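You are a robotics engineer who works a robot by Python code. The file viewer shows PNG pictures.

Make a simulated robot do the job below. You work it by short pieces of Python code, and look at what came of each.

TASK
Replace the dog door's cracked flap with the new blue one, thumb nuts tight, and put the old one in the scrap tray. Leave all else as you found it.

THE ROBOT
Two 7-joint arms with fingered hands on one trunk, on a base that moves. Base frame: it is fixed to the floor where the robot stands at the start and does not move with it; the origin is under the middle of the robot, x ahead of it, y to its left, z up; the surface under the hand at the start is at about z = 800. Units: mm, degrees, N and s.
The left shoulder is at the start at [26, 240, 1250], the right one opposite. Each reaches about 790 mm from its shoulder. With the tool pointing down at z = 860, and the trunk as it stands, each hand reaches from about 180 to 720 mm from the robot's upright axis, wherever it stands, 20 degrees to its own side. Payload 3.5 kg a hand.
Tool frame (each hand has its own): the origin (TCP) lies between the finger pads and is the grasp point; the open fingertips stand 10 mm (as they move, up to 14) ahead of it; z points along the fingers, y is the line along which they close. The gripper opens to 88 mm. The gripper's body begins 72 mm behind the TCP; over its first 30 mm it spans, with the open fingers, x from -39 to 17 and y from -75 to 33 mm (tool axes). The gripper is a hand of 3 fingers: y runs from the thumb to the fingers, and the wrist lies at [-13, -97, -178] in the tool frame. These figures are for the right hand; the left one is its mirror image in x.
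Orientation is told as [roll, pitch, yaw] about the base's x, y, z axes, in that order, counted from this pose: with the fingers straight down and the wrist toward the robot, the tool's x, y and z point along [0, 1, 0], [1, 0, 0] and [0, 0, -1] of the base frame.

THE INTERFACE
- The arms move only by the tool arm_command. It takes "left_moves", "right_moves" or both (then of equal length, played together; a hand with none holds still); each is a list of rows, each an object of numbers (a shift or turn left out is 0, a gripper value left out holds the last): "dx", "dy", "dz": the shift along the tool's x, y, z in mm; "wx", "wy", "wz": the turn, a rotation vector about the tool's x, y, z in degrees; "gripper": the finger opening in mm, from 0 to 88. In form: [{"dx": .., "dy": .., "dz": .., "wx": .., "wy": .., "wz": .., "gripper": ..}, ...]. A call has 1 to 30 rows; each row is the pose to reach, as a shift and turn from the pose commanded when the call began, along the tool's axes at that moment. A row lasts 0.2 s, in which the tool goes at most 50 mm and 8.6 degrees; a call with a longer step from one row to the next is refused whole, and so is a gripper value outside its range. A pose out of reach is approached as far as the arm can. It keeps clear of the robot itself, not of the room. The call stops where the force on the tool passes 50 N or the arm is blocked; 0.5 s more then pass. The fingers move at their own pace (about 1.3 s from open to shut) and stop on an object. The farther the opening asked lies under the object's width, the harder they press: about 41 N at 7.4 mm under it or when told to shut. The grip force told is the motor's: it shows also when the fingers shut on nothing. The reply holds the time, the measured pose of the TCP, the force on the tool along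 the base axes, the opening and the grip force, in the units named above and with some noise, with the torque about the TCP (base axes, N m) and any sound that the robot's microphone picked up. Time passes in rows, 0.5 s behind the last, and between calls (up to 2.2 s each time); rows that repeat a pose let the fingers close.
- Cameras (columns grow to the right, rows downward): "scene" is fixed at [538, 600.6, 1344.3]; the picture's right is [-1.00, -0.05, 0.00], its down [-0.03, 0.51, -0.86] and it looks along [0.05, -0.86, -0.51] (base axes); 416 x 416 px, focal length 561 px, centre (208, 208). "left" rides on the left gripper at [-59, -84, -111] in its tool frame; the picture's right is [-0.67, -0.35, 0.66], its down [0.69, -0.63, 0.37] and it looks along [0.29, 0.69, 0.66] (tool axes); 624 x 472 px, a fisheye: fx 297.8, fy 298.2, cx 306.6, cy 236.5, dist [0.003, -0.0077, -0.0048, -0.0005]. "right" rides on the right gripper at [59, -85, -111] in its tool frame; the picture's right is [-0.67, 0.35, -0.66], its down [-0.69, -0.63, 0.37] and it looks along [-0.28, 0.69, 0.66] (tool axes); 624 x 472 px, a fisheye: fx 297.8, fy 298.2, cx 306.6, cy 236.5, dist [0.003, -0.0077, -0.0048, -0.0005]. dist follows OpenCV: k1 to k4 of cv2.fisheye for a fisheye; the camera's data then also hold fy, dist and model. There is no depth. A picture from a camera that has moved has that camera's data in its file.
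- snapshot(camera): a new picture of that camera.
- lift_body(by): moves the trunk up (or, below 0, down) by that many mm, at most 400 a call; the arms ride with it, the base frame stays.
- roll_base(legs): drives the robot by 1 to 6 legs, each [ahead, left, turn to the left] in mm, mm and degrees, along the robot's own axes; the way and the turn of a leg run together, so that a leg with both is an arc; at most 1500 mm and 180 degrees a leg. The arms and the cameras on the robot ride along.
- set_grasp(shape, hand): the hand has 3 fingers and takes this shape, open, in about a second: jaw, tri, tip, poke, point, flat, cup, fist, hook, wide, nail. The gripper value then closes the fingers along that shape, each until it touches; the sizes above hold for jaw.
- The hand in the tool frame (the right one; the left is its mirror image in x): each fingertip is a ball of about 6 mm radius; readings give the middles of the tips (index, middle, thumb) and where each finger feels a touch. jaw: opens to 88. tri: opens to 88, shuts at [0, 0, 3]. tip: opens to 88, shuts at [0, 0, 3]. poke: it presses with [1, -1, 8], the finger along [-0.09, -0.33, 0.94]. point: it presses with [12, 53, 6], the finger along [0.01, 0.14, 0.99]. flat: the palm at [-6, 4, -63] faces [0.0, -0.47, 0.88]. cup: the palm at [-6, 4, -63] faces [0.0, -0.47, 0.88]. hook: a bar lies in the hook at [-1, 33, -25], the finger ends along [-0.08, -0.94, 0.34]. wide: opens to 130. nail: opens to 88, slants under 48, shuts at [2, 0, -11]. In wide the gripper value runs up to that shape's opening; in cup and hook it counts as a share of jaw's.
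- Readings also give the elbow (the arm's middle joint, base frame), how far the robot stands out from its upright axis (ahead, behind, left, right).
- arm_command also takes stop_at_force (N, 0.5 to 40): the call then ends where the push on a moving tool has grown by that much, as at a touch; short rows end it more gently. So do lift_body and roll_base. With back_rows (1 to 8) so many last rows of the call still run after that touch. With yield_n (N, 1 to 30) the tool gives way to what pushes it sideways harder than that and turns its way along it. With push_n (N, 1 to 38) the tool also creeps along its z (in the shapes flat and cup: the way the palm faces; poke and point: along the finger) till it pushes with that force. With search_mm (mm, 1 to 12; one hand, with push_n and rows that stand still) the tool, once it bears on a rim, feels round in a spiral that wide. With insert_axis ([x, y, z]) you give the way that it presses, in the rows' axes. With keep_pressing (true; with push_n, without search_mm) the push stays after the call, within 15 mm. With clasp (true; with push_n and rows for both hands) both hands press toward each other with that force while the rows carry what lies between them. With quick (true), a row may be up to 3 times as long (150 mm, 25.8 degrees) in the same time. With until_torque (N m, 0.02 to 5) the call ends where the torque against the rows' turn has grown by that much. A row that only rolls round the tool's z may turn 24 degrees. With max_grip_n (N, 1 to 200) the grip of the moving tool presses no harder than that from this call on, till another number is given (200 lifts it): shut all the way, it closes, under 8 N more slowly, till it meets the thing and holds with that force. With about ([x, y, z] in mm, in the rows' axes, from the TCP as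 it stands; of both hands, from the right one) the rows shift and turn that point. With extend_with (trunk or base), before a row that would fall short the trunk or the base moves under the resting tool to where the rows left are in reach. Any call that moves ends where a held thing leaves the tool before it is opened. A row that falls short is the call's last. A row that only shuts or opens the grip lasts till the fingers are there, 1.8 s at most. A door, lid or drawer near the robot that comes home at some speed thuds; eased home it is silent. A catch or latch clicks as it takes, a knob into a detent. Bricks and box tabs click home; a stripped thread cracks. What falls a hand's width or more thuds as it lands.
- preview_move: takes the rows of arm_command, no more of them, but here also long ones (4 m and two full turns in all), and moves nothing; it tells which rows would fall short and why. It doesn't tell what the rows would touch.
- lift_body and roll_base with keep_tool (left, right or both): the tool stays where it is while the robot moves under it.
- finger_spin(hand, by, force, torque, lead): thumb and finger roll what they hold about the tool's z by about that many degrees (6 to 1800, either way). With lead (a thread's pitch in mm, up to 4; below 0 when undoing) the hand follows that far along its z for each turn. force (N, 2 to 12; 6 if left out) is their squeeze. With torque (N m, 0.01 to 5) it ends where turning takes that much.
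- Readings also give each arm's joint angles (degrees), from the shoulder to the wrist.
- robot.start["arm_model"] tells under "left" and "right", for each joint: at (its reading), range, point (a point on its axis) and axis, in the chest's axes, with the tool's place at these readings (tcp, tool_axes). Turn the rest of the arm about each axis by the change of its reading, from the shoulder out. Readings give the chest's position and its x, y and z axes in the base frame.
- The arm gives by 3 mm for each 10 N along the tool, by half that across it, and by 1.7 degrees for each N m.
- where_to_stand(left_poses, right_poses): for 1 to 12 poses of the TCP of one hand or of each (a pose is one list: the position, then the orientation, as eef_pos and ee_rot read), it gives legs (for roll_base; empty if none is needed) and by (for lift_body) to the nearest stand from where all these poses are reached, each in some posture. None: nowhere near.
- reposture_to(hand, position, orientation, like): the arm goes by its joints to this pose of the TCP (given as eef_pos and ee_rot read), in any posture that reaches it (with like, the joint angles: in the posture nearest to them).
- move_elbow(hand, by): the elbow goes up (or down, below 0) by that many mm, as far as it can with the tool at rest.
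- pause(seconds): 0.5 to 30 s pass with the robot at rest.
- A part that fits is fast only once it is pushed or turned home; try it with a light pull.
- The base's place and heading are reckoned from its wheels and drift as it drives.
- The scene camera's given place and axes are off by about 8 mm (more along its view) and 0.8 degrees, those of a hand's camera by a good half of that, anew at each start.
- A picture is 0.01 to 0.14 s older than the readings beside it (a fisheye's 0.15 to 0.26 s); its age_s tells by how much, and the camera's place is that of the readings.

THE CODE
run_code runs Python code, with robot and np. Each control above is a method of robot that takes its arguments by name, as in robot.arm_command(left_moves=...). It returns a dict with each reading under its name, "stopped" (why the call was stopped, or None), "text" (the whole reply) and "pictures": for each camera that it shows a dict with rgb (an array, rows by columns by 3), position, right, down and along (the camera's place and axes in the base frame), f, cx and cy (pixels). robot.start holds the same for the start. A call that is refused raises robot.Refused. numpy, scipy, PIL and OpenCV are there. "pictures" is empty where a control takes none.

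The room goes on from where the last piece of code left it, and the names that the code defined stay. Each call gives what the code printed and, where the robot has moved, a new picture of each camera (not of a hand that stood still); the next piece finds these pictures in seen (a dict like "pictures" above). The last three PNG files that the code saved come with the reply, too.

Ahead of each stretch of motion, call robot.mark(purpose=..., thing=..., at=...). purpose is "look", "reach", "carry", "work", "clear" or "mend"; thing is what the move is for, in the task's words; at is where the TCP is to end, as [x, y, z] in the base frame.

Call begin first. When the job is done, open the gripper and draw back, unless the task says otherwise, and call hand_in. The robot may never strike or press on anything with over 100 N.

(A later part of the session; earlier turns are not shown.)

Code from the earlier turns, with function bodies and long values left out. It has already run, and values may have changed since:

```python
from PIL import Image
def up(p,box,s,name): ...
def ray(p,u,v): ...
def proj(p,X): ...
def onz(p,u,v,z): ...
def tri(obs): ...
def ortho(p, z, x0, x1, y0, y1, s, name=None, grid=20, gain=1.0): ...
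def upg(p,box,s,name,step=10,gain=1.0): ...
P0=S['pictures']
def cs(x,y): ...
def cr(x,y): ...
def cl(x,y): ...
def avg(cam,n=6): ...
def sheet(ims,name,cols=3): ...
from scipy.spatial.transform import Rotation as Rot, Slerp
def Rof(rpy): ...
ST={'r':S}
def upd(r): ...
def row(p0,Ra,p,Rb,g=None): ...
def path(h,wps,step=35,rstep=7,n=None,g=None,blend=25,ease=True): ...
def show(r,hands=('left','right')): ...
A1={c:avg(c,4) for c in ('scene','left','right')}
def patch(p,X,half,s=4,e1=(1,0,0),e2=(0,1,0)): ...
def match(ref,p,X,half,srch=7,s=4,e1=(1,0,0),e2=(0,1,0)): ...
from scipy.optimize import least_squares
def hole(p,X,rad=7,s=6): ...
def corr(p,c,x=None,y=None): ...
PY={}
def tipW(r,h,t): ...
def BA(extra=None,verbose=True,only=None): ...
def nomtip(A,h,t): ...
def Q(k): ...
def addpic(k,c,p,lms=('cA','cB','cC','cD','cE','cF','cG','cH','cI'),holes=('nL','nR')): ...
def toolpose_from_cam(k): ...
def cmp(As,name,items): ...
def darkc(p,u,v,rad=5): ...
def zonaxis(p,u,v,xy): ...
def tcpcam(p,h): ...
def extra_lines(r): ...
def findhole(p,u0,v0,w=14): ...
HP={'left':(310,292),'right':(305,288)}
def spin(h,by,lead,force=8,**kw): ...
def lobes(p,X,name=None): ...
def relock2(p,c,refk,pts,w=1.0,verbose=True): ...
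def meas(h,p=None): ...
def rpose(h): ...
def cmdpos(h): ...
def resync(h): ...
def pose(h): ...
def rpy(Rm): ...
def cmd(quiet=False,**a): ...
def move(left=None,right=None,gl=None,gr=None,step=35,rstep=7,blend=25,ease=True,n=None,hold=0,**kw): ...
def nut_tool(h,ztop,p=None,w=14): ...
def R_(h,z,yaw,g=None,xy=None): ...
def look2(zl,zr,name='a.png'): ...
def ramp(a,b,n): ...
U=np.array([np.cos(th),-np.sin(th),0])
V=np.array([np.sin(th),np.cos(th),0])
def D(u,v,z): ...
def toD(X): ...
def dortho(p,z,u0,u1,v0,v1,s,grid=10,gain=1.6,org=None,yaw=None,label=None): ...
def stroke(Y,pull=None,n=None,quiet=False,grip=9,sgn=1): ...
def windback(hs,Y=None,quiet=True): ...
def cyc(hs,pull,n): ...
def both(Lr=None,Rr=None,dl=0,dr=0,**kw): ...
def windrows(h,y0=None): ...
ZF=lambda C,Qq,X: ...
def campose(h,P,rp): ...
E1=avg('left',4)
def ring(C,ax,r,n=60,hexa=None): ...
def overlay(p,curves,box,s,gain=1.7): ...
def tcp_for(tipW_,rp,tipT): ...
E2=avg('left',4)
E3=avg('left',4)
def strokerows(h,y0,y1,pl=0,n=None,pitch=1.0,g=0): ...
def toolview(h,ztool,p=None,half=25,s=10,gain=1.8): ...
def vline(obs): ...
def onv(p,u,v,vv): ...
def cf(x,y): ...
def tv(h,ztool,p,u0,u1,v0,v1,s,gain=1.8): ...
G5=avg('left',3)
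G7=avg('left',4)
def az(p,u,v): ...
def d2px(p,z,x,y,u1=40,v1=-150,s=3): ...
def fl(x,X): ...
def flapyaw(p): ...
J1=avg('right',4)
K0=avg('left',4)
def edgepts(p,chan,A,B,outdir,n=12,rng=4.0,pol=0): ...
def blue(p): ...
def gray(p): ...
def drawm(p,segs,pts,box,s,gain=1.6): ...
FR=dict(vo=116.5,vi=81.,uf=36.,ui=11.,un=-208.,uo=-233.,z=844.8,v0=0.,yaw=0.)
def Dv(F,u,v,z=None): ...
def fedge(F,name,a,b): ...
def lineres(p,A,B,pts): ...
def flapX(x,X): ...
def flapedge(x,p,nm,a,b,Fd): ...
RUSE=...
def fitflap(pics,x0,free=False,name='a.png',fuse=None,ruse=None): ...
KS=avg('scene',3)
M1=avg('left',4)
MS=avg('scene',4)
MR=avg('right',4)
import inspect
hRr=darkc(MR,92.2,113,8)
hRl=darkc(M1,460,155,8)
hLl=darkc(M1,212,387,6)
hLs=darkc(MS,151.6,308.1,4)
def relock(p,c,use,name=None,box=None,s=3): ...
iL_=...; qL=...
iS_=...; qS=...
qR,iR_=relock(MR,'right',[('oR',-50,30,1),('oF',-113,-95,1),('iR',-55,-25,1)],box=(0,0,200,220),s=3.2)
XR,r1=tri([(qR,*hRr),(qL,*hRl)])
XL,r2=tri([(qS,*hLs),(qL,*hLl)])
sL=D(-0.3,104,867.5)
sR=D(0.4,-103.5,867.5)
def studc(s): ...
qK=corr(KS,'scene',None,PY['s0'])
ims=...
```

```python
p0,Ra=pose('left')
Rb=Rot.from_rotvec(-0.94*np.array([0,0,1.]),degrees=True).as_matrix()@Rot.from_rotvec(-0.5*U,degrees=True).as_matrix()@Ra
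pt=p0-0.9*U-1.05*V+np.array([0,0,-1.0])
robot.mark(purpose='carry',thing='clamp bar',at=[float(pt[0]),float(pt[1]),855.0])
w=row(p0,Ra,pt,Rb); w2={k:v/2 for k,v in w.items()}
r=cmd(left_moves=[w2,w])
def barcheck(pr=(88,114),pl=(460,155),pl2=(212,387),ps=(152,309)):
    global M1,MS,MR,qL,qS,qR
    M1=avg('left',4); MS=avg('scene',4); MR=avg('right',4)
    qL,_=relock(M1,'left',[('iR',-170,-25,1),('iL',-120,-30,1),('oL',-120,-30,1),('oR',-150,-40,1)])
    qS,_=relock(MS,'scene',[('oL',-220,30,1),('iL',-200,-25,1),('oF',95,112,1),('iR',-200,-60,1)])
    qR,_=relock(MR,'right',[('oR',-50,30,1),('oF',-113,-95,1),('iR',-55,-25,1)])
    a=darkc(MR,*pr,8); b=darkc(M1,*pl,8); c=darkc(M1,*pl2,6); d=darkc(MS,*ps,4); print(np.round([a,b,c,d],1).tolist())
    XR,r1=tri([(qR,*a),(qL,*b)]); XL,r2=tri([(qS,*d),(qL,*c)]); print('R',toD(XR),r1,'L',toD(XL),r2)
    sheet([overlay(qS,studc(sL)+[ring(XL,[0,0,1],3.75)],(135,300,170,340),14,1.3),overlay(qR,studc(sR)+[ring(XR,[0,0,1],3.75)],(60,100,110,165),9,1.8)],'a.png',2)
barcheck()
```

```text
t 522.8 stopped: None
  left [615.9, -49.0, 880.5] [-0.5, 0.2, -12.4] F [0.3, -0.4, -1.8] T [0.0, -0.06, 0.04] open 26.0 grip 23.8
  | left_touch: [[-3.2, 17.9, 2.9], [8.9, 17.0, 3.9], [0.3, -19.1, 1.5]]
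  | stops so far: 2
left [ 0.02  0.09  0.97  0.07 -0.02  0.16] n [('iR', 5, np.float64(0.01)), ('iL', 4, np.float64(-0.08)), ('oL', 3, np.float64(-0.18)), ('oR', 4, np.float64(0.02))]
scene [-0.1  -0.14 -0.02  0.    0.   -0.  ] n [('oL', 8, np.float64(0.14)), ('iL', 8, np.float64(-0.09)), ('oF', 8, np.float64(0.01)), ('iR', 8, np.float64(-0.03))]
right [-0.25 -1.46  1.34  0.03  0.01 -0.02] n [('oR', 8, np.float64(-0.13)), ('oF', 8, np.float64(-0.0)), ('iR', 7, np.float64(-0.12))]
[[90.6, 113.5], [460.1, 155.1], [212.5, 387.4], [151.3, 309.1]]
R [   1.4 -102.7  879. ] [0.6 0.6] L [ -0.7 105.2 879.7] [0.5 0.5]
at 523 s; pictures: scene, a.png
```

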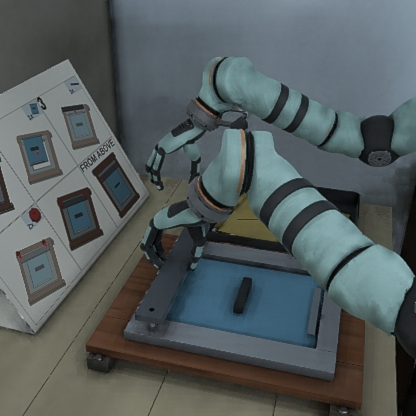

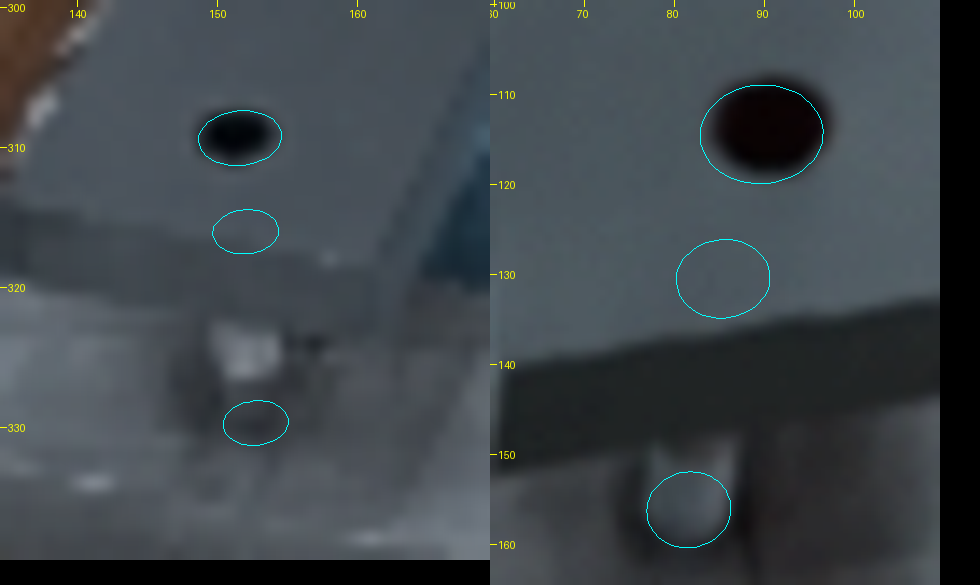

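```python
p0,Ra=pose('left')
Rb=Rot.from_rotvec(-0.35*np.array([0,0,1.]),degrees=True).as_matrix()@Ra
pt=p0-0.6*U-0.8*V
zs=[881.5,880.5,879.5,878.5,877.5,876.5,875,873,870,866,862,859,857,855.5,854.5,853.5]
rows=[row(p0,Ra,[pt[0],pt[1],z],Rb) for z in zs]
r=cmd(left_moves=rows,stop_at_force=4)
MS=avg('scene',4); MR=avg('right',4); M1=avg('left',4)
sheet([upg(MS,(120,280,190,350),9,None,10,1.4),upg(MR,(40,90,150,200),6,None,10,1.8)],'a.png',2)
```

```text
t 526.5 stopped: stopped in row 16 (left hand): the force on the tool changed by as much as was asked; the commanded pose now lies on the row's line, as far along as the tool got
  left [613.7, -49.5, 855.7] [-0.6, 0.2, -12.6] F [0.5, -0.5, -0.4] T [0.0, -0.04, 0.08] open 25.2 grip 23.8
  | left_touch: [[-5.4, 16.7, 2.9], [10.9, 16.7, 3.7], [-0.2, -19.1, 1.7]]
  | stops so far: 2
  | stopped in row 16 (left hand): the force on the tool changed by as much as was asked; the commanded pose now lies on the row's line, as far along as the tool got
at 527 s; pictures: scene, left, a.png
```

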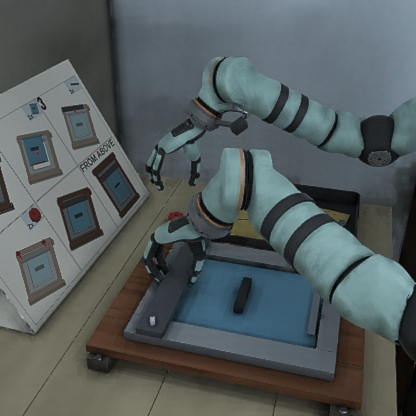

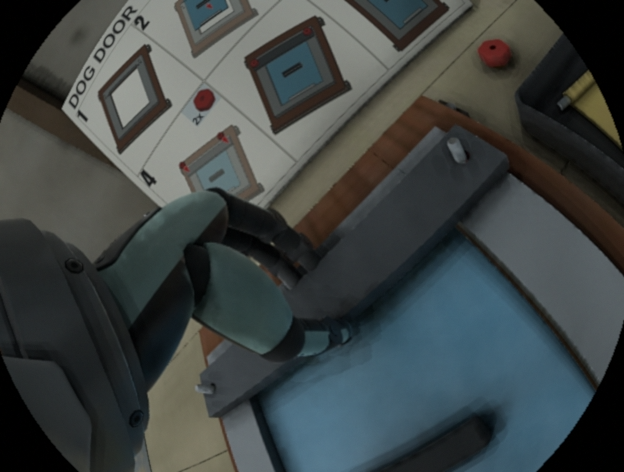

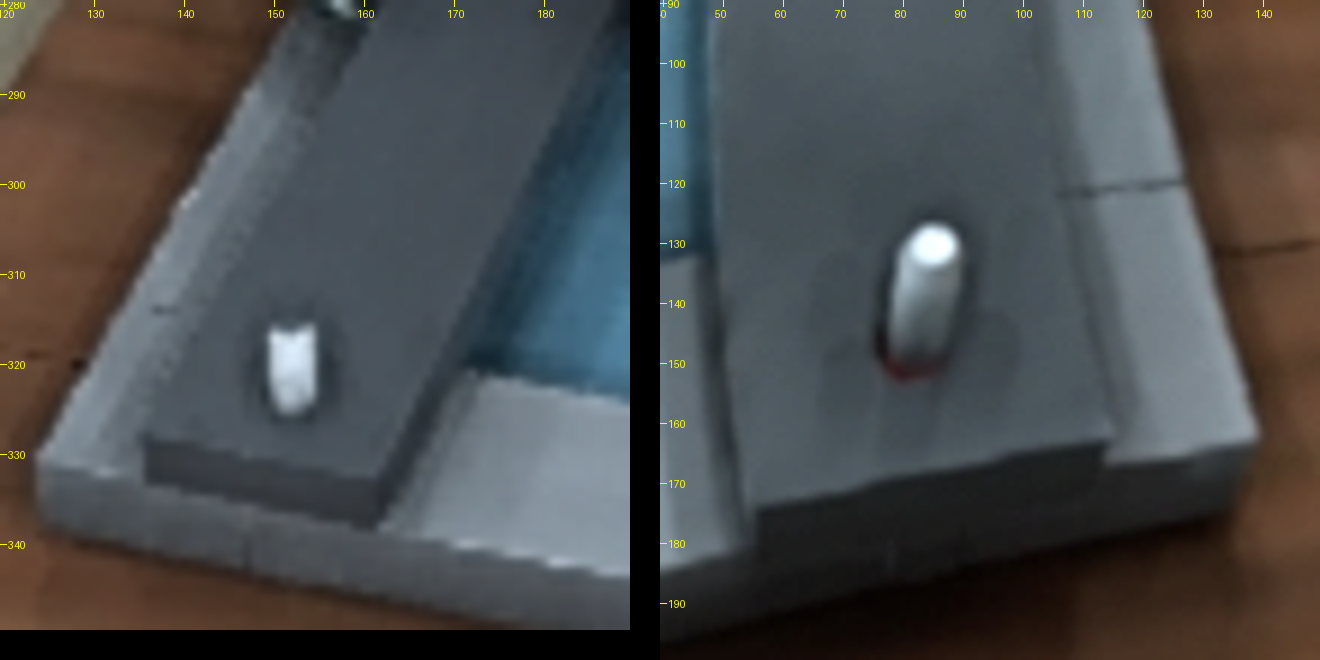

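```python
print(ST['r']['text'])
for yaw in (15,30,45):
  for pit in (0,-5,-10):
    try:
        w=robot.where_to_stand(left_poses=[[772.1,388.7,813.5,0,pit,yaw],[772.1,388.7,860,0,pit,yaw]])
        print(yaw,pit,w['text'][:300])
    except Exception as e: print(e)
p0,Ra=pose('left')
for yaw in (15,30):
    r=robot.preview_move(left_moves=[row(p0,Ra,[614,-49,920],Rof([0,0,-10])),row(p0,Ra,[700,300,900],Rof([0,0,yaw])),row(p0,Ra,[772.1,388.7,813.5],Rof([0,0,yaw]))]); print(r['text'])
print(robot.start['arm_model']['right'])
```

```text
time_s: 526.5
left_eef_pos: [613.7, -49.5, 855.7]
left_ee_rot: [-0.6, 0.2, -12.6]
left_ft_force: [0.5, -0.5, -0.4]
left_wrist_torque: [0.0, -0.04, 0.08]
left_opening: 25.2
left_gripper_force: 23.8
left_shape: jaw
left_fingertips: [[-5.3, 20.0, 3.5], [9.6, 20.4, 2.1], [-1.3, -23.1, 1.9]]
left_touch: [[-5.4, 16.7, 2.9], [10.9, 16.7, 3.7], [-0.2, -19.1, 1.7]]
left_joint angles: [67.1, 8.3, -43.4, 64.3, 47.2, -84.8, 67.1]
left_elbow: [330.3, 200.6, 1008.7]
right_eef_pos: [640.8, -281.8, 885.3]
right_ee_rot: [0.3, 0.1, 15.1]
right_ft_force: [-0.3, 0.2, 0.2]
right_wrist_torque: [0.04, 0.03, 0.01]
right_opening: 43.2
right_gripper_force: 0.1
right_shape: jaw
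right_fingertips: [[5.0, 27.7, 3.9], [-8.9, 27.6, 2.3], [0.1, -29.3, 3.0]]
right_joint angles: [47.5, 24.7, 3.9, 77.2, 58.5, -96.9, 20.5]
right_elbow: [282.7, -333.1, 958.4]
left joints allow a turn about the tool's z of: [70.0, -50.0]
trunk travel left (down, up): [-227.0, 227.0]
robot x, y, heading: [-1.5, -0.6, 0.1]
stands out: [700.0, 241.0, 303.0, 394.0]
chest position: [15.9, -0.4, 1150.6]
chest axes: [[0.99, 0.0001, -0.1407], [0.0, 1.0, 0.0008], [0.1407, -0.0008, 0.99]]
stops so far: 2
stopped in row 16 (left hand): the force on the tool changed by as much as was asked; the commanded pose now lies on the row's line, as far along as the tool got
15 0 legs: [[75.0, 0.0, 0.0]]
by: -200.0
15 -5 legs: [[75.0, 0.0, 0.0]]
by: -200.0
15 -10 legs: [[75.0, 75.0, 0.0]]
by: -100.0
30 0 legs: [[75.0, 0.0, 0.0]]
by: -200.0
30 -5 legs: [[75.0, 0.0, 0.0]]
by: -200.0
30 -10 legs: [[75.0, 75.0, 0.0]]
by: -100.0
45 0 legs: [[150.0, 0.0, 0.0]]
by: -100.0
45 -5 legs: [[75.0, 0.0, 0.0]]
by: -200.0
45 -10 legs: [[75.0, 0.0, 0.0]]
by: -200.0
left hand would fall short: row 3 (row 3: the arm is stretched; short by 68.0 mm and 0.0 degrees; the last pose is in reach with the trunk moved by -200.0 mm; with extend_with the robot looks for a place from which the rows are in reach)
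left fingertips at the last pose, as now bent (base frame): [[794.0, 388.0, 812.0], [790.0, 402.0, 812.0], [751.0, 382.0, 813.0]]
left hand would fall short: row 3 (row 3: the arm is stretched; short by 72.0 mm and 0.0 degrees; the last pose is in reach with the trunk moved by -200.0 mm; with extend_with the robot looks for a place from which the rows are in reach)
left fingertips at the last pose, as now bent (base frame): [[794.0, 393.0, 812.0], [786.0, 406.0, 812.0], [754.0, 376.0, 813.0]]
{'at': [5.68, -0.36, -0.35, 136.83, 44.64, -128.72, 47.28], 'range': [[-66.0, 170.0], [-23.0, 147.0], [-147.0, 147.0], [2.0, 144.0], [-164.0, 164.0], [-164.0, 164.0], [-172.0, 172.0]], 'point': [[38.6, -172.7, 1.2], [40.5, -240.0, 1.3], [49.1, -239.4, -88.6], [98.0, -236.8, -295.7], [176.7, -234.2, -240.9], [295.5, -230.5, -87.1], [330.6, -230.5, -129.4]], 'axis': [[-0.0003, -0.9553, 0.2958], [-0.995, -0.0292, -0.0956], [0.0954, 0.0073, -0.9954], [0.0359, -0.9993, -0.0039], [0.611, 0.0189, 0.7914], [0.8089, -0.5875, 0.0215], [0.6385, -0.0003, -0.7696]], 'slides': [False, False, False, False, False, False, False], 'tcp': [400.6, -217.9, -260.2], 'tool_axes': [[0.0001, 1.0, -0.0002], [0.9989, -0.0001, 0.0468], [0.0468, -0.0003, -0.9989]]}
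at 527 s; pictures: scene
```

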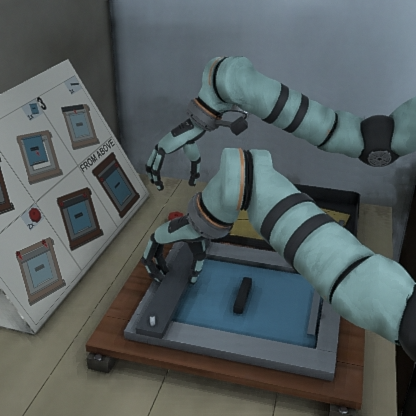

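```python
print({k:robot.start[k] for k in robot.start if 'chest' in k or 'stands' in k or 'trunk' in k})
p0,Ra=pose('left')
for yaw in (5,15,25):
  for pit in (0,-4,-8,-12,-16):
    r=robot.preview_move(left_moves=[row(p0,Ra,[614,-49,920],Rof([0,0,-10])),row(p0,Ra,[700,300,900],Rof([0,0,yaw])),row(p0,Ra,[772.1,388.7,813.5],Rof([0,pit,yaw]))]); t=r['text'].split('\n')[0]; print(yaw,pit,t[40:200])
names=[k for k,v in globals().items() if isinstance(v,dict) and 'rgb' in v and 'position' in v]
print([(k,np.round(globals()[k]['position']).tolist()) for k in names])
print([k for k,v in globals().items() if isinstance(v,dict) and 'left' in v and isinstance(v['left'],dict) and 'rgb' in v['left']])
```

```text
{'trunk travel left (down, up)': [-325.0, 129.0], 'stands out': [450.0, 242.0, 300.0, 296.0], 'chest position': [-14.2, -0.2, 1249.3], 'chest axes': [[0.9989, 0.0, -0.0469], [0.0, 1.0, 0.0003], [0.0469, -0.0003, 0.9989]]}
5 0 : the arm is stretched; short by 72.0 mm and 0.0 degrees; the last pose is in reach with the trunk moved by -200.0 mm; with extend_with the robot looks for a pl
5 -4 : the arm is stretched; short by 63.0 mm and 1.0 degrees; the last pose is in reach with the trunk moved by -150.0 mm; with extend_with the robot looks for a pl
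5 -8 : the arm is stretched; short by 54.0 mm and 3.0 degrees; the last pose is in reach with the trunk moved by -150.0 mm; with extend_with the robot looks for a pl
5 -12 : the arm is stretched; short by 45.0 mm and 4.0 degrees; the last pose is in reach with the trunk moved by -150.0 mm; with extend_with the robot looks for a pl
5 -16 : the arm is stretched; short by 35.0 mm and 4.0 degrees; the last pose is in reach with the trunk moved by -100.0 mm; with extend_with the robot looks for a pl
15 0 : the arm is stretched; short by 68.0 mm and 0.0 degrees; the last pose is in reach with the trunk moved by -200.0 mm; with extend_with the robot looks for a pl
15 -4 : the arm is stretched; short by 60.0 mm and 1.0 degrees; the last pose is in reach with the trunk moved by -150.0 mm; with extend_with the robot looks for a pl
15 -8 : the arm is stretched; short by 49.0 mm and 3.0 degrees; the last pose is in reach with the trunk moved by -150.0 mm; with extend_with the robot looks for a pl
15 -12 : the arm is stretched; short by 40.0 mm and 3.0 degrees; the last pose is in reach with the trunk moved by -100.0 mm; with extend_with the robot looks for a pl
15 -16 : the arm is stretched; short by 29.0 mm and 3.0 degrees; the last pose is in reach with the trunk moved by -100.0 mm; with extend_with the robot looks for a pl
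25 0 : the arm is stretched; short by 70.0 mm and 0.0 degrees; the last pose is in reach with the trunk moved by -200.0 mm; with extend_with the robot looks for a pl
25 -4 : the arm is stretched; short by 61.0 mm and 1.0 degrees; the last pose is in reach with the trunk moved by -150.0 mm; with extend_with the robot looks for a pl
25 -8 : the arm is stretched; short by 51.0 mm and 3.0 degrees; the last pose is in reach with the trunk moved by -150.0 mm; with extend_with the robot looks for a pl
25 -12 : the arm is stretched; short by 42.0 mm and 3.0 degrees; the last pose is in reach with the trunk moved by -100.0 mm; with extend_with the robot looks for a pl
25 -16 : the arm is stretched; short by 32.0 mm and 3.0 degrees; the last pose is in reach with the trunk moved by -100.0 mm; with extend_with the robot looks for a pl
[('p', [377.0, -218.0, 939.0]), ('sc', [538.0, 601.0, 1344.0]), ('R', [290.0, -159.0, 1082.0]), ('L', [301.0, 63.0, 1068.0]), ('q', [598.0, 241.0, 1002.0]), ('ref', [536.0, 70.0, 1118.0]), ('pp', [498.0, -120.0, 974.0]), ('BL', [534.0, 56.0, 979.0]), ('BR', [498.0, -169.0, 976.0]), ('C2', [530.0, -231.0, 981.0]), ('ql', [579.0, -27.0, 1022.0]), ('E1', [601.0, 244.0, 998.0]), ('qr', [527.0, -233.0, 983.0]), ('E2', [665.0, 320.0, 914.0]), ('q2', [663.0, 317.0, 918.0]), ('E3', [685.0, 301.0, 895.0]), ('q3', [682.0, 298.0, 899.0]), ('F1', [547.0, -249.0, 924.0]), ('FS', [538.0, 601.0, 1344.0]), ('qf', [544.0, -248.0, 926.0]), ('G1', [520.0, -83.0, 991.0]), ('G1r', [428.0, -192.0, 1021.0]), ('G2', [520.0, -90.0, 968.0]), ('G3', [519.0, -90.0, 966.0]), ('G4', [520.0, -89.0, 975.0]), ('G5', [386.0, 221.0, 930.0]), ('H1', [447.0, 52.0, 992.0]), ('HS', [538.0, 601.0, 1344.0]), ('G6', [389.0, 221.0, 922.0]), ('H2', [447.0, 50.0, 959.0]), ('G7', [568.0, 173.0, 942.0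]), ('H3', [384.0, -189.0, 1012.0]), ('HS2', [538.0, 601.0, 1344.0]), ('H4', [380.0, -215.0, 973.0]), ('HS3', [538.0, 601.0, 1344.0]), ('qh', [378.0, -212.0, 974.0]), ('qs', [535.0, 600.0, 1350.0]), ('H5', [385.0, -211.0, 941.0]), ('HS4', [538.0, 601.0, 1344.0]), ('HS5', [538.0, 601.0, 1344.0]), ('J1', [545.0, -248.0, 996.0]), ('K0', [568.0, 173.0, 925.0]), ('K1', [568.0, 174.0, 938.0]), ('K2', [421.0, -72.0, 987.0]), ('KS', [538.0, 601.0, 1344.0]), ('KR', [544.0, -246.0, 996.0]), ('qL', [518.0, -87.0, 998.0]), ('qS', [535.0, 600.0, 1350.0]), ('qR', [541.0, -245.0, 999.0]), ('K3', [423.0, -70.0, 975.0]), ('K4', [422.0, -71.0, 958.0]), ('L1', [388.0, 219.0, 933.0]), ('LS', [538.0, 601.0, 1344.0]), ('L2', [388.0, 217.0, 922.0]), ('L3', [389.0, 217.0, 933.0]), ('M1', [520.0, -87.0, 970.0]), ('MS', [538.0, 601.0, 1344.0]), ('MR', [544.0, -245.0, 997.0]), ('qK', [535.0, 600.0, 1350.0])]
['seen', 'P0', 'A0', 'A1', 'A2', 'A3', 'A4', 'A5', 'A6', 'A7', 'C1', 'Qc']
at 527 s; pictures: scene
```

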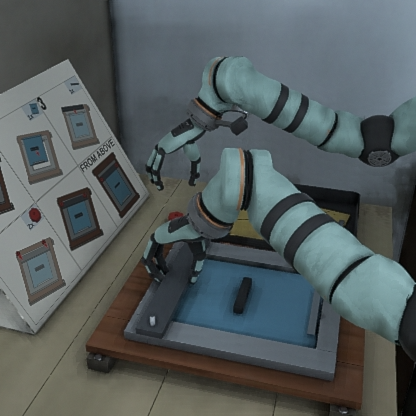

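```python
def im_(p,g=1.5): return Image.fromarray(np.clip(p['rgb']*float(g),0,255).astype(np.uint8))
sheet([im_(P0['left']),im_(P0['right']),im_(A1['left']),im_(A1['right']),im_(E1),im_(E3),im_(G5),im_(G7),im_(J1)],'a.png',3)
```

```text
at 527 s; pictures: a.png
```

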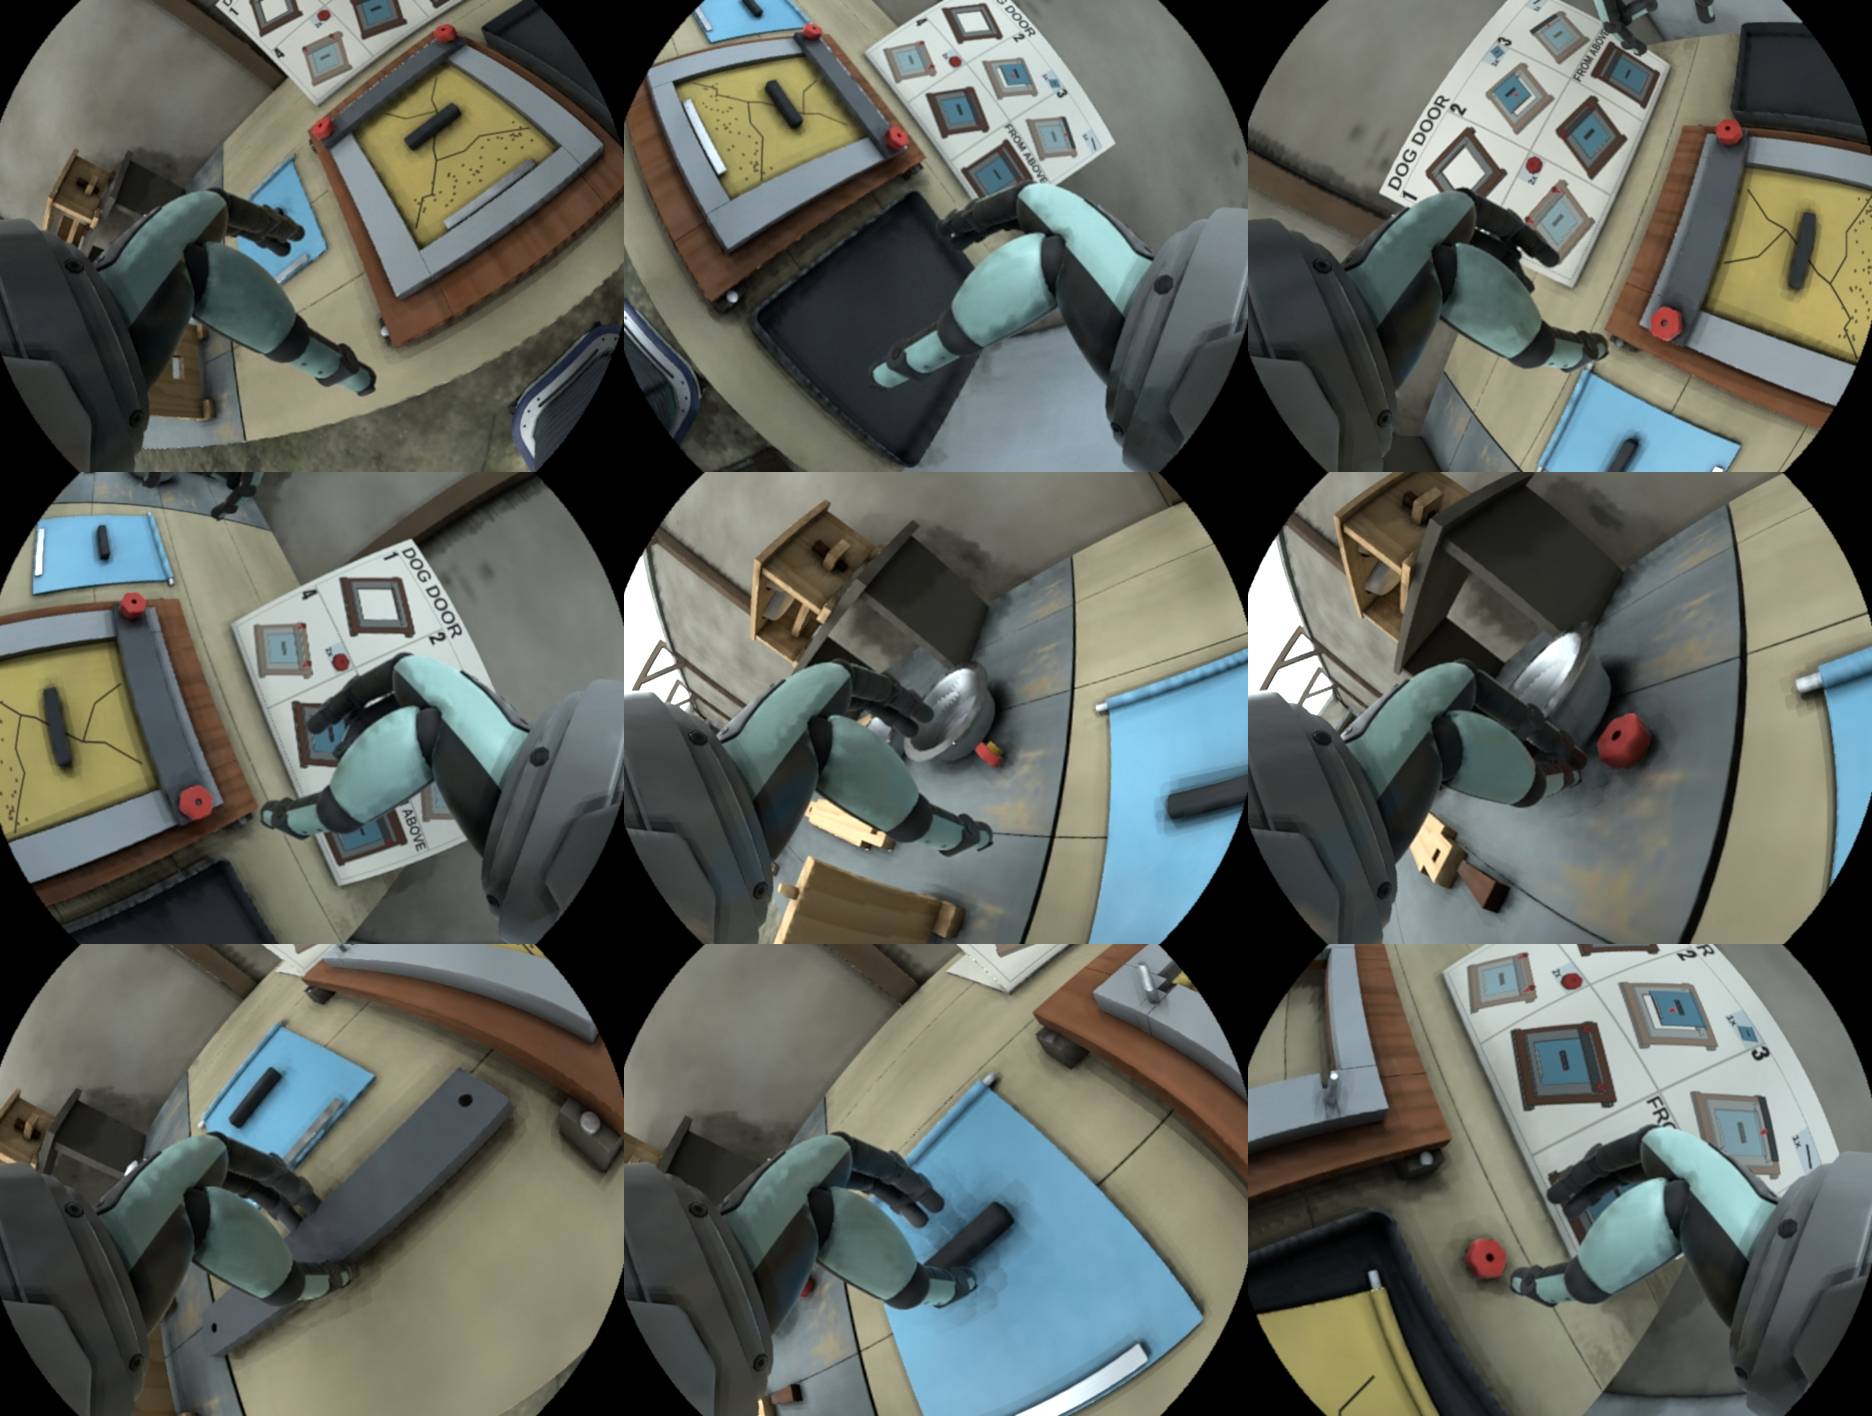

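```python
AM=robot.start['arm_model']
def fk(h,q,cp,cA):
    m=AM[h]; Rr_=np.eye(3); t=np.zeros(3); pts=[]
    for i in range(7):
        pt=np.array(m['point'][i]); ax=np.array(m['axis'][i]); ax=ax/np.linalg.norm(ax)
        pts.append(Rr_@pt+t)
        Ri=Rot.from_rotvec(ax*(q[i]-m['at'][i]),degrees=True).as_matrix()
        t=t+Rr_@(pt-Ri@pt); Rr_=Rr_@Ri
    tcp=Rr_@np.array(m['tcp'])+t; Rt_=Rr_@np.array(m['tool_axes']).T
    return cp+cA@tcp,cA@Rt_,cp+np.array(pts)@cA.T
def chest(dz):
    s=-dz/98.7; return np.array([15.9+29*s,-0.4,1150.6+dz]),Rot.from_euler('y',8.09+5.4*s,degrees=True).as_matrix()
def ik(h,q0,p,Rb,dz):
    cp,cA=chest(dz); lim=np.array(AM[h]['range'])
    def f(q):
        t,Rt_,_=fk(h,q,cp,cA); return np.r_[t-p,Rot.from_matrix(Rb.T@Rot.from_matrix(Rt_).as_matrix()).as_rotvec(degrees=True)*3,(q-q0)*0.01]
    o=least_squares(f,np.clip(q0,lim[:,0]+1,lim[:,1]-1),bounds=(lim[:,0],lim[:,1])); return o.x,fk(h,o.x,cp,cA)[2],np.abs(o.fun[:6]).max()
def follow(h,q,seq):
    cp,cA=chest(0); p_,R_0,_=fk(h,q,cp,cA); prev=(p_,Rot.from_matrix(R_0).as_matrix(),0)
    for p,rp_,dz in seq:
        Rb=Rof(rp_); sl=Slerp([0,1],Rot.from_matrix([prev[1],Rb]))
        for s in np.linspace(0,1,9)[1:]: q,pts,e=ik(h,q,prev[0]*(1-s)+np.array(p)*s,sl(s).as_matrix(),prev[2]*(1-s)+dz*s)
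        prev=(np.array(p,float),Rb,dz); print(h,p,dz,'q',q.round(0),'elbow',pts[3].round(0),'wrist',pts[5].round(0),'err',round(e,1))
qr_=np.array(ST['r']['right_joint angles']); ql_=np.array(ST['r']['left_joint angles'])
print(fk('right',qr_,*chest(0))[0])
follow('right',qr_,[([642,-283,813],[0,0,15],0),([640,-200,1010],[0,0,15],0),([640,-200,1010],[0,0,15],-155)])
follow('left',ql_,[([614,-49,910],[0,0,-12],0),([705,365,900],[0,-4,20],0),([705,365,900],[0,-4,20],-155),([772,388.7,860],[0,-4,20],-155),([772,388.7,813.5],[0,-4,20],-155)])
qp=corr(P0['left'],'left'); print('table edge',onz(qp,400,411,800).round(0),onz(qp,245,440,800).round(0),onz(qp,590,300,800).round(0))
```

```text
[ 640.55313839 -280.76687724  887.9063237 ]
right [642, -283, 813] 0 q [ 44.  23.   2.  70.  52. -82.  12.] elbow [ 269. -327.  941.] wrist [ 552. -320.  991.] err 0.0
right [640, -200, 1010] 0 q [  61.   19.    3.   83.   64. -121.   42.] elbow [ 333. -285. 1006.] wrist [ 550. -237. 1188.] err 0.0
right [640, -200, 1010] -155 q [  86.   31.    1.   86.  102. -157.   78.] elbow [ 413. -303.  944.] wrist [ 550. -237. 1188.] err 0.0
left [614, -49, 910] 0 q [ 70.   9. -40.  68.  52. -94.  70.] elbow [ 344.  200. 1024.] wrist [ 522.  -17. 1088.] err 0.0
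left [705, 365, 900] 0 q [ 60.  41. -25.  58.  51. -77.  57.] elbow [ 315.  378. 1040.] wrist [ 598.  340. 1071.] err 0.0
left [705, 365, 900] -155 q [  73.   52.  -15.   77.   70. -110.   70.] elbow [359. 410. 927.] wrist [ 598.  340. 1071.] err 0.0
left [772, 388.7, 860] -155 q [ 82.  46. -21.  49.  59. -87.  51.] elbow [390. 369. 949.] wrist [ 665.  363. 1031.] err 0.0
left [772, 388.7, 813.5] -155 q [ 78.  45. -22.  49.  56. -81.  50.] elbow [384. 370. 926.] wrist [665. 363. 984.] err 0.0
table edge [329. 181. 800.] [386. 407. 800.] [294. -13. 800.]
at 527 s; pictures: none, as the robot has not moved
```

```python
qa,qb,qc=corr(E1,'left'),corr(E2,'left'),corr(E3,'left')
cur=[ring(np.array([836,476,838.]),[0,0,1],68),ring(np.array([772.1,388.7,817.5]),[0,0,1],14)]
sheet([overlay(qa,cur,(130,150,420,472),2.2,1.3),overlay(qb,cur,(130,100,420,422),2.2,1.3),overlay(qc,cur,(130,100,420,422),2.2,1.3)],'a.png',3)
qd=corr(P0['left'],'left'); qe=corr(G7,'left')
sheet([upg(qd,(100,250,260,472),3.5,None,10,1.8),upg(qe,(130,300,290,472),3.5,None,10,1.8),upg(corr(K0,'left'),(130,300,290,472),3.5,None,10,1.8)],'b.png',3)
```

```text
at 527 s; pictures: a.png, b.png
```

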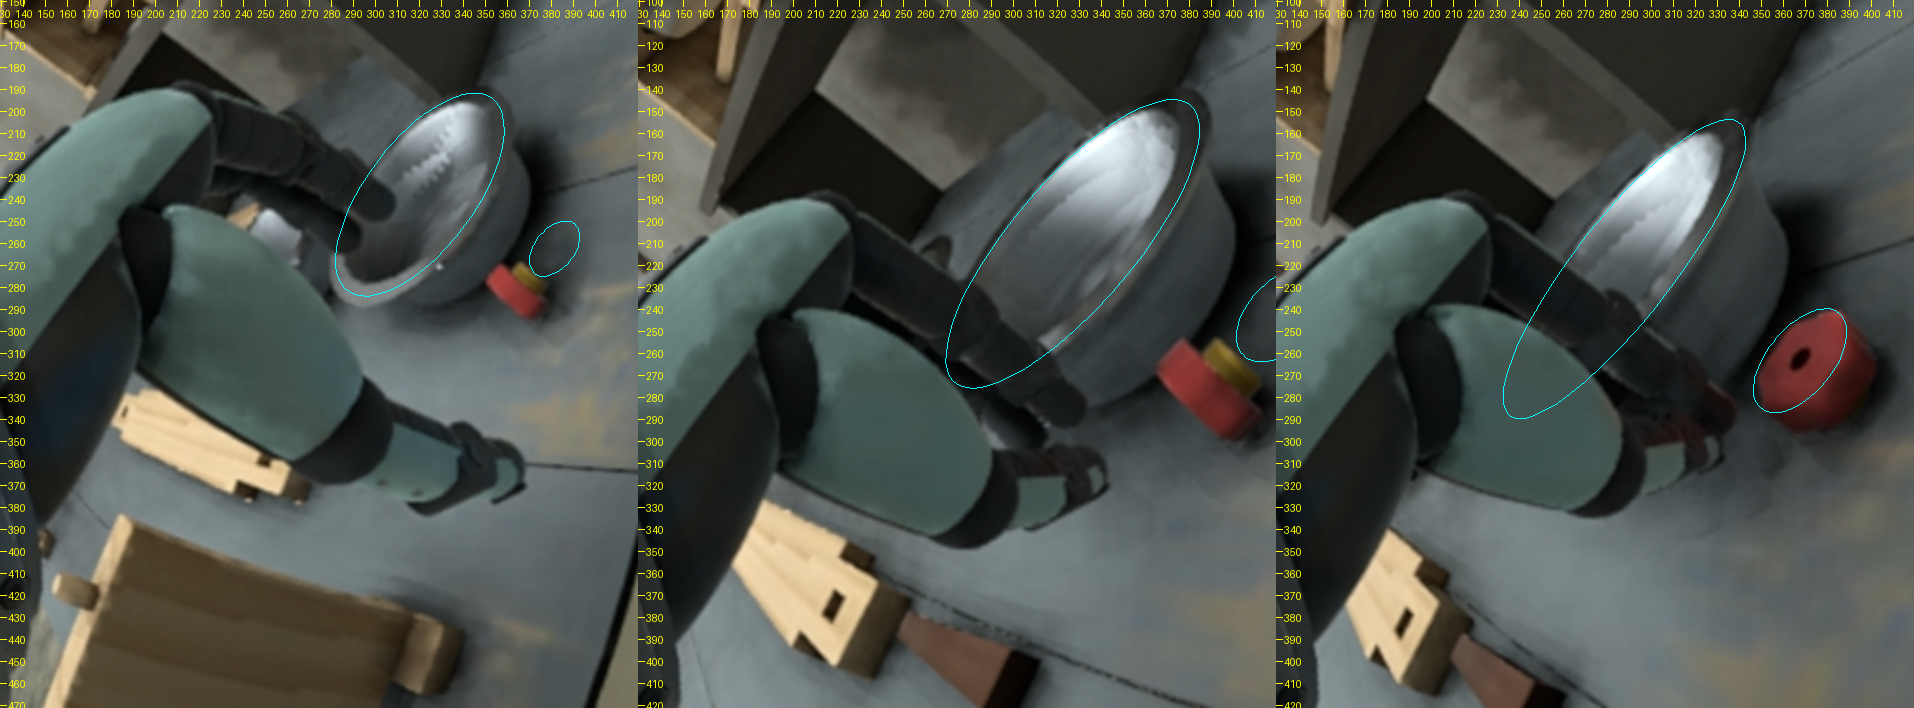

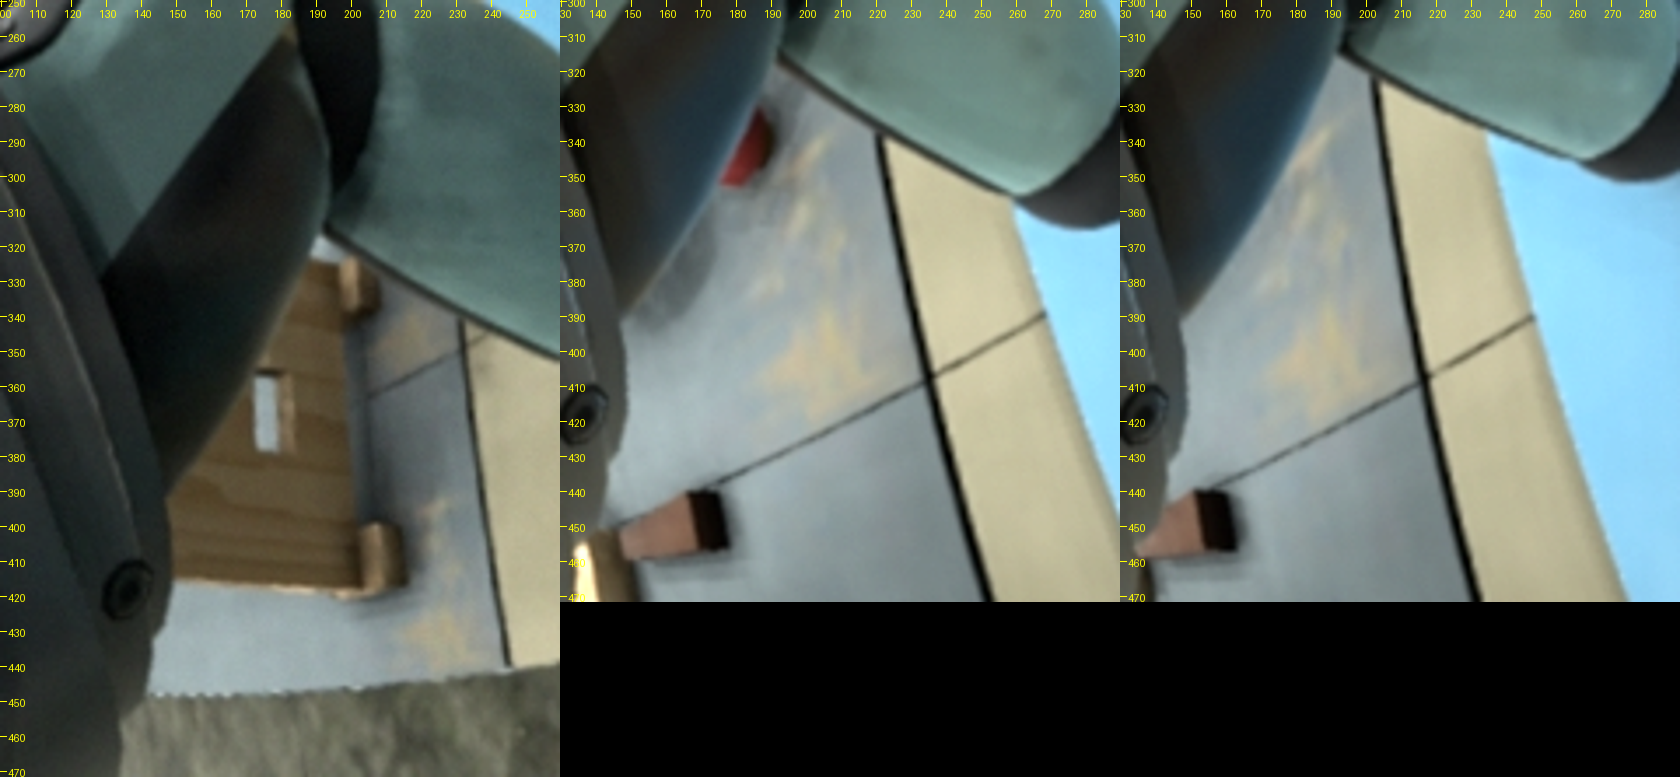

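```python
def px(i,x,y): return (130+(x-638*i)/2.2-.5,(150 if i==0 else 100)+y/2.2-.5)
rim=[(0,487,88),(0,511,112),(0,504,165),(0,470,232),(0,420,287),(0,368,306),(0,335,293),(0,430,100),(1,1190,90),(1,1212,115),(1,1198,180),(1,1140,270),(1,1070,345),(1,1110,120),(1,1030,195),(2,1735,112),(2,1752,135),(2,1735,205),(2,1680,292),(2,1640,170)]
base=[(0,529,195),(0,517,245),(0,480,288),(0,435,306),(1,1234,245),(1,1222,310),(1,1150,385),(1,1100,407),(2,1786,265),(2,1770,325)]
qs_=[qa,qb,qc]
def fr(x):
    return [np.hypot(*(onz(qs_[i],*px(i,a,b),x[3])[:2]-x[:2]))-x[2] for i,a,b in rim]+[np.hypot(*(onz(qs_[i],*px(i,a,b),800)[:2]-x[:2]))-x[4] for i,a,b in base]
o=least_squares(fr,[836,476,70,838,70],loss='soft_l1'); print(o.x.round(1),o.fun.round(1)); BW=o.x
for nm,uv in (('near foot out',(215,416)),('near foot out2',(215,402)),('panel base a',(203,398)),('panel base b',(198,342)),('far foot',(207,337))): print(nm,onz(qd,*uv,800).round(0))
for nm,(x,y) in (('far foot bottom',(464,632)),('foot2',(455,680))): print(nm,onz(qa,*px(0,x,y),800).round(0))
# panel far top corner: along the ray
for z in (925,935,945,955): print(z,onz(qa,*px(0,122,516),z).round(0),onz(qa,*px(0,133,522),z).round(0),onz(qa,*px(0,55,578),z+15).round(0))
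print('far bottom corner',onz(qa,*px(0,410,612),812).round(0))
print('nut',onz(qc,*darkc(E3,368,263,7),817.5).round(1))
```

```text
[827.8 469.6  71.  841.6  48.1] [ 1.2  0.4 -1.5 -0.4  1.8 -1.2  0.4 10.2  0.1  0.1 -0.1 -1.6 -1.5  0.3
 -1.8 -1.1 -0.6  3.7  4.   0.1 -0.4  1.9  1.3  0.2 -1.3  2.8  0.2 -1.1
 -1.7 -0.2]
near foot out [445. 465. 800.]
near foot out2 [467. 455. 800.]
panel base a [487. 488. 800.]
panel base b [592. 469. 800.]
far foot [584. 437. 800.]
far foot bottom [611. 427. 800.]
foot2 [590. 426. 800.]
925 [620. 481. 925.] [618. 467. 925.] [588. 484. 940.]
935 [617. 449. 935.] [615. 437. 935.] [590. 445. 950.]
945 [614. 418. 945.] [613. 408. 945.] [591. 405. 960.]
955 [612. 387. 955.] [611. 378. 955.] [593. 366. 970.]
far bottom corner [616. 446. 812.]
nut [771.7 388.  817.5]
at 527 s; pictures: none, as the robot has not moved
```

```python
RPN=[6,-4,-8]; NL=np.array([771.9,388.3,817.5])
p0,Ra=pose('left')
r=robot.preview_move(left_moves=[row(p0,Ra,[614,-49,905],Rof([0,0,-12])),row(p0,Ra,[712,372,905],Rof(RPN)),row(p0,Ra,[772,387,815],Rof(RPN))]); print(r['text'])
for P_,rp_ in (([660,-210,995],[0,0,15]),([660,-190,1000],[0,0,35]),([660,-190,1005],[0,-6,25])):
    follow('right',qr_,[([642,-283,813],[0,0,15],0),(P_,rp_,0),(P_,rp_,-170)])
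follow('left',ql_,[([614,-49,905],[0,0,-12],0),([712,372,905],RPN,0),([712,372,905],RPN,-170),([772,387,860],RPN,-170),([772,387,815],RPN,-170)])
qR,_=relock(MR,'right',[('oR',-50,-22,1),('oF',-113,-95,1),('iR',-55,-25,1)])
uv=proj(qR,[641.8,-283,817.5]); c=darkc(MR,*uv,5); print(uv,c,onz(qR,*c,817.5).round(1),onz(corr(MR,'right'),*c,817.5).round(1))
overlay(qR,[ring(np.array([641.8,-283,817.5]),[0,0,1],14)],(190,270,330,360),6).save('a.png')
```

```text
left hand would fall short: row 3 (row 3: the arm is stretched; short by 61.0 mm and 0.0 degrees; the last pose is in reach with the trunk moved by -150.0 mm; with extend_with the robot looks for a place from which the rows are in reach)
left fingertips at the last pose, as now bent (base frame): [[793.0, 378.0, 815.0], [795.0, 393.0, 816.0], [751.0, 389.0, 813.0]]
right [642, -283, 813] 0 q [ 44.  23.   2.  70.  52. -82.  12.] elbow [ 269. -327.  941.] wrist [ 552. -320.  991.] err 0.0
right [660, -210, 995] 0 q [  62.   20.    3.   76.   61. -113.   35.] elbow [ 335. -288. 1012.] wrist [ 570. -247. 1173.] err 0.0
right [660, -210, 995] -170 q [  88.   28.    6.   82.   94. -156.   70.] elbow [ 421. -287.  930.] wrist [ 570. -247. 1173.] err 0.0
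right [642, -283, 813] 0 q [ 44.  23.   2.  70.  52. -82.  12.] elbow [ 269. -327.  941.] wrist [ 552. -320.  991.] err 0.0
right [660, -190, 1000] 0 q [  66.   23.    1.   70.   74. -111.   17.] elbow [ 344. -294. 1031.] wrist [ 588. -256. 1178.] err 0.0
right [660, -190, 1000] -170 q [  91.   35.   -1.   75.  104. -141.   48.] elbow [ 419. -313.  953.] wrist [ 588. -256. 1178.] err 0.0
right [642, -283, 813] 0 q [ 44.  23.   2.  70.  52. -82.  12.] elbow [ 269. -327.  941.] wrist [ 552. -320.  991.] err 0.0
right [660, -190, 1005] 0 q [  61.   21.    2.   79.   66. -107.   26.] elbow [ 331. -296. 1006.] wrist [ 561. -250. 1172.] err 0.0
right [660, -190, 1005] -170 q [  87.   32.    2.   84.   94. -140.   56.] elbow [ 417. -307.  930.] wrist [ 561. -250. 1172.] err 0.0
left [614, -49, 905] 0 q [ 70.   9. -40.  68.  51. -94.  70.] elbow [ 344.  201. 1022.] wrist [ 522.  -17. 1083.] err 0.0
left [712, 372, 905] 0 q [ 62.  43. -24.  51.  67. -67.  15.] elbow [ 317.  385. 1053.] wrist [ 603.  381. 1076.] err 0.0
left [712, 372, 905] -170 q [ 76.  59. -18.  72.  84. -97.  34.] elbow [355. 429. 938.] wrist [ 603.  381. 1076.] err 0.0
left [772, 387, 860] -170 q [ 84.  50. -21.  47.  74. -82.  16.] elbow [389. 382. 946.] wrist [ 663.  396. 1031.] err 0.0
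left [772, 387, 815] -170 q [ 79.  49. -21.  48.  72. -77.  14.] elbow [383. 385. 922.] wrist [663. 396. 986.] err 0.0
right [-0.3  -1.53  1.36  0.03 -0.01  0.03] n [('oR', 8, np.float64(-0.12)), ('oF', 8, np.float64(0.0)), ('iR', 7, np.float64(-0.12))]
[241.45082776 314.18186521] (np.float64(241.07706230083446), np.float64(312.6058881854356)) [ 642.3 -282.   817.5] [ 641.8 -280.3  817.5]
at 527 s; pictures: scene, a.png
```

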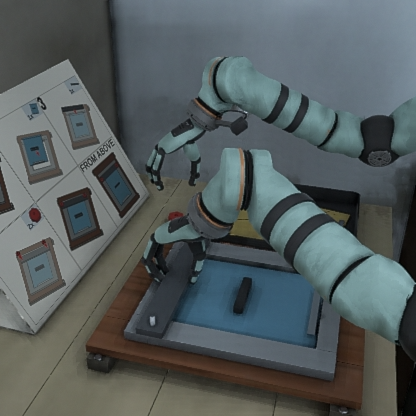

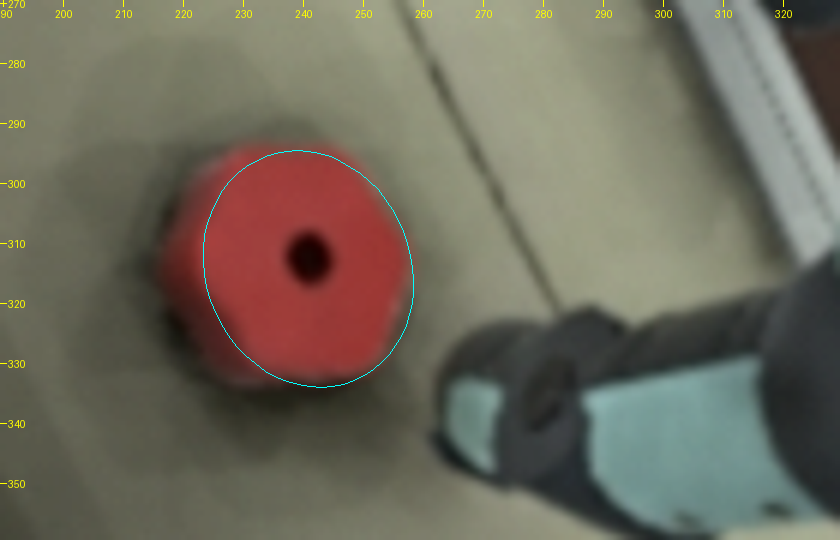

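```python
robot.mark(purpose='clear',thing='clamp bar',at=[614,-49,905])
r=cmd(left_moves=[dict(gripper=44)])
robot.mark(purpose='reach',thing='thumb nuts',at=[642.2,-282.3,813.5])
p0,_=pose('left')
Lr=path('left',[([p0[0],p0[1],912],[0,0,-12]),([712,372,905],RPN)],step=38,blend=22)
for i,w in enumerate(Lr): w['gripper']=44. if i<6 else 36.
Rr=path('right',[([642.2,-282.3,813.5],[0,0,15])],step=11)
r=both(Lr,Rr,dr=2)
print(r['left_elbow'],r['right_elbow'])
N1=avg('right',3); N2=avg('left',3)
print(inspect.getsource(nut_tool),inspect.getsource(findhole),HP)
```

```text
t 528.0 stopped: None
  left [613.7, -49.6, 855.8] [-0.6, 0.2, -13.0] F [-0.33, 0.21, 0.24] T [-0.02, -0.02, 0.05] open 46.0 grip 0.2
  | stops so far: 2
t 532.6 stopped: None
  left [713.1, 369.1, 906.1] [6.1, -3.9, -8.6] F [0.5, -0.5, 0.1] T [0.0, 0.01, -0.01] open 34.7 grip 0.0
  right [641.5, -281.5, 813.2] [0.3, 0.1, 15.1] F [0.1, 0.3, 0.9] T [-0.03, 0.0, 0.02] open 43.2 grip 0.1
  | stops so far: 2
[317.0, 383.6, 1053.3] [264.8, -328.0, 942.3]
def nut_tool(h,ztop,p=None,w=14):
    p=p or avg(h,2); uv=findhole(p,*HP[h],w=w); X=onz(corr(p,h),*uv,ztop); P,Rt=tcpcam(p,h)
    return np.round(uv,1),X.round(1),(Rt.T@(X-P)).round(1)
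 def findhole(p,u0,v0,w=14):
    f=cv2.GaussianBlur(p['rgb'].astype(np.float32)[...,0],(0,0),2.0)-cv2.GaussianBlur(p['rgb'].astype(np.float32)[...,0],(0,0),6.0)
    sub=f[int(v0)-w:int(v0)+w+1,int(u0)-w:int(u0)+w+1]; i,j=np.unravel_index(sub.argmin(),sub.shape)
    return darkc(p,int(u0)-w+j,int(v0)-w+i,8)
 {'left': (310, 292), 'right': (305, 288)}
at 533 s; pictures: scene, right, left
```

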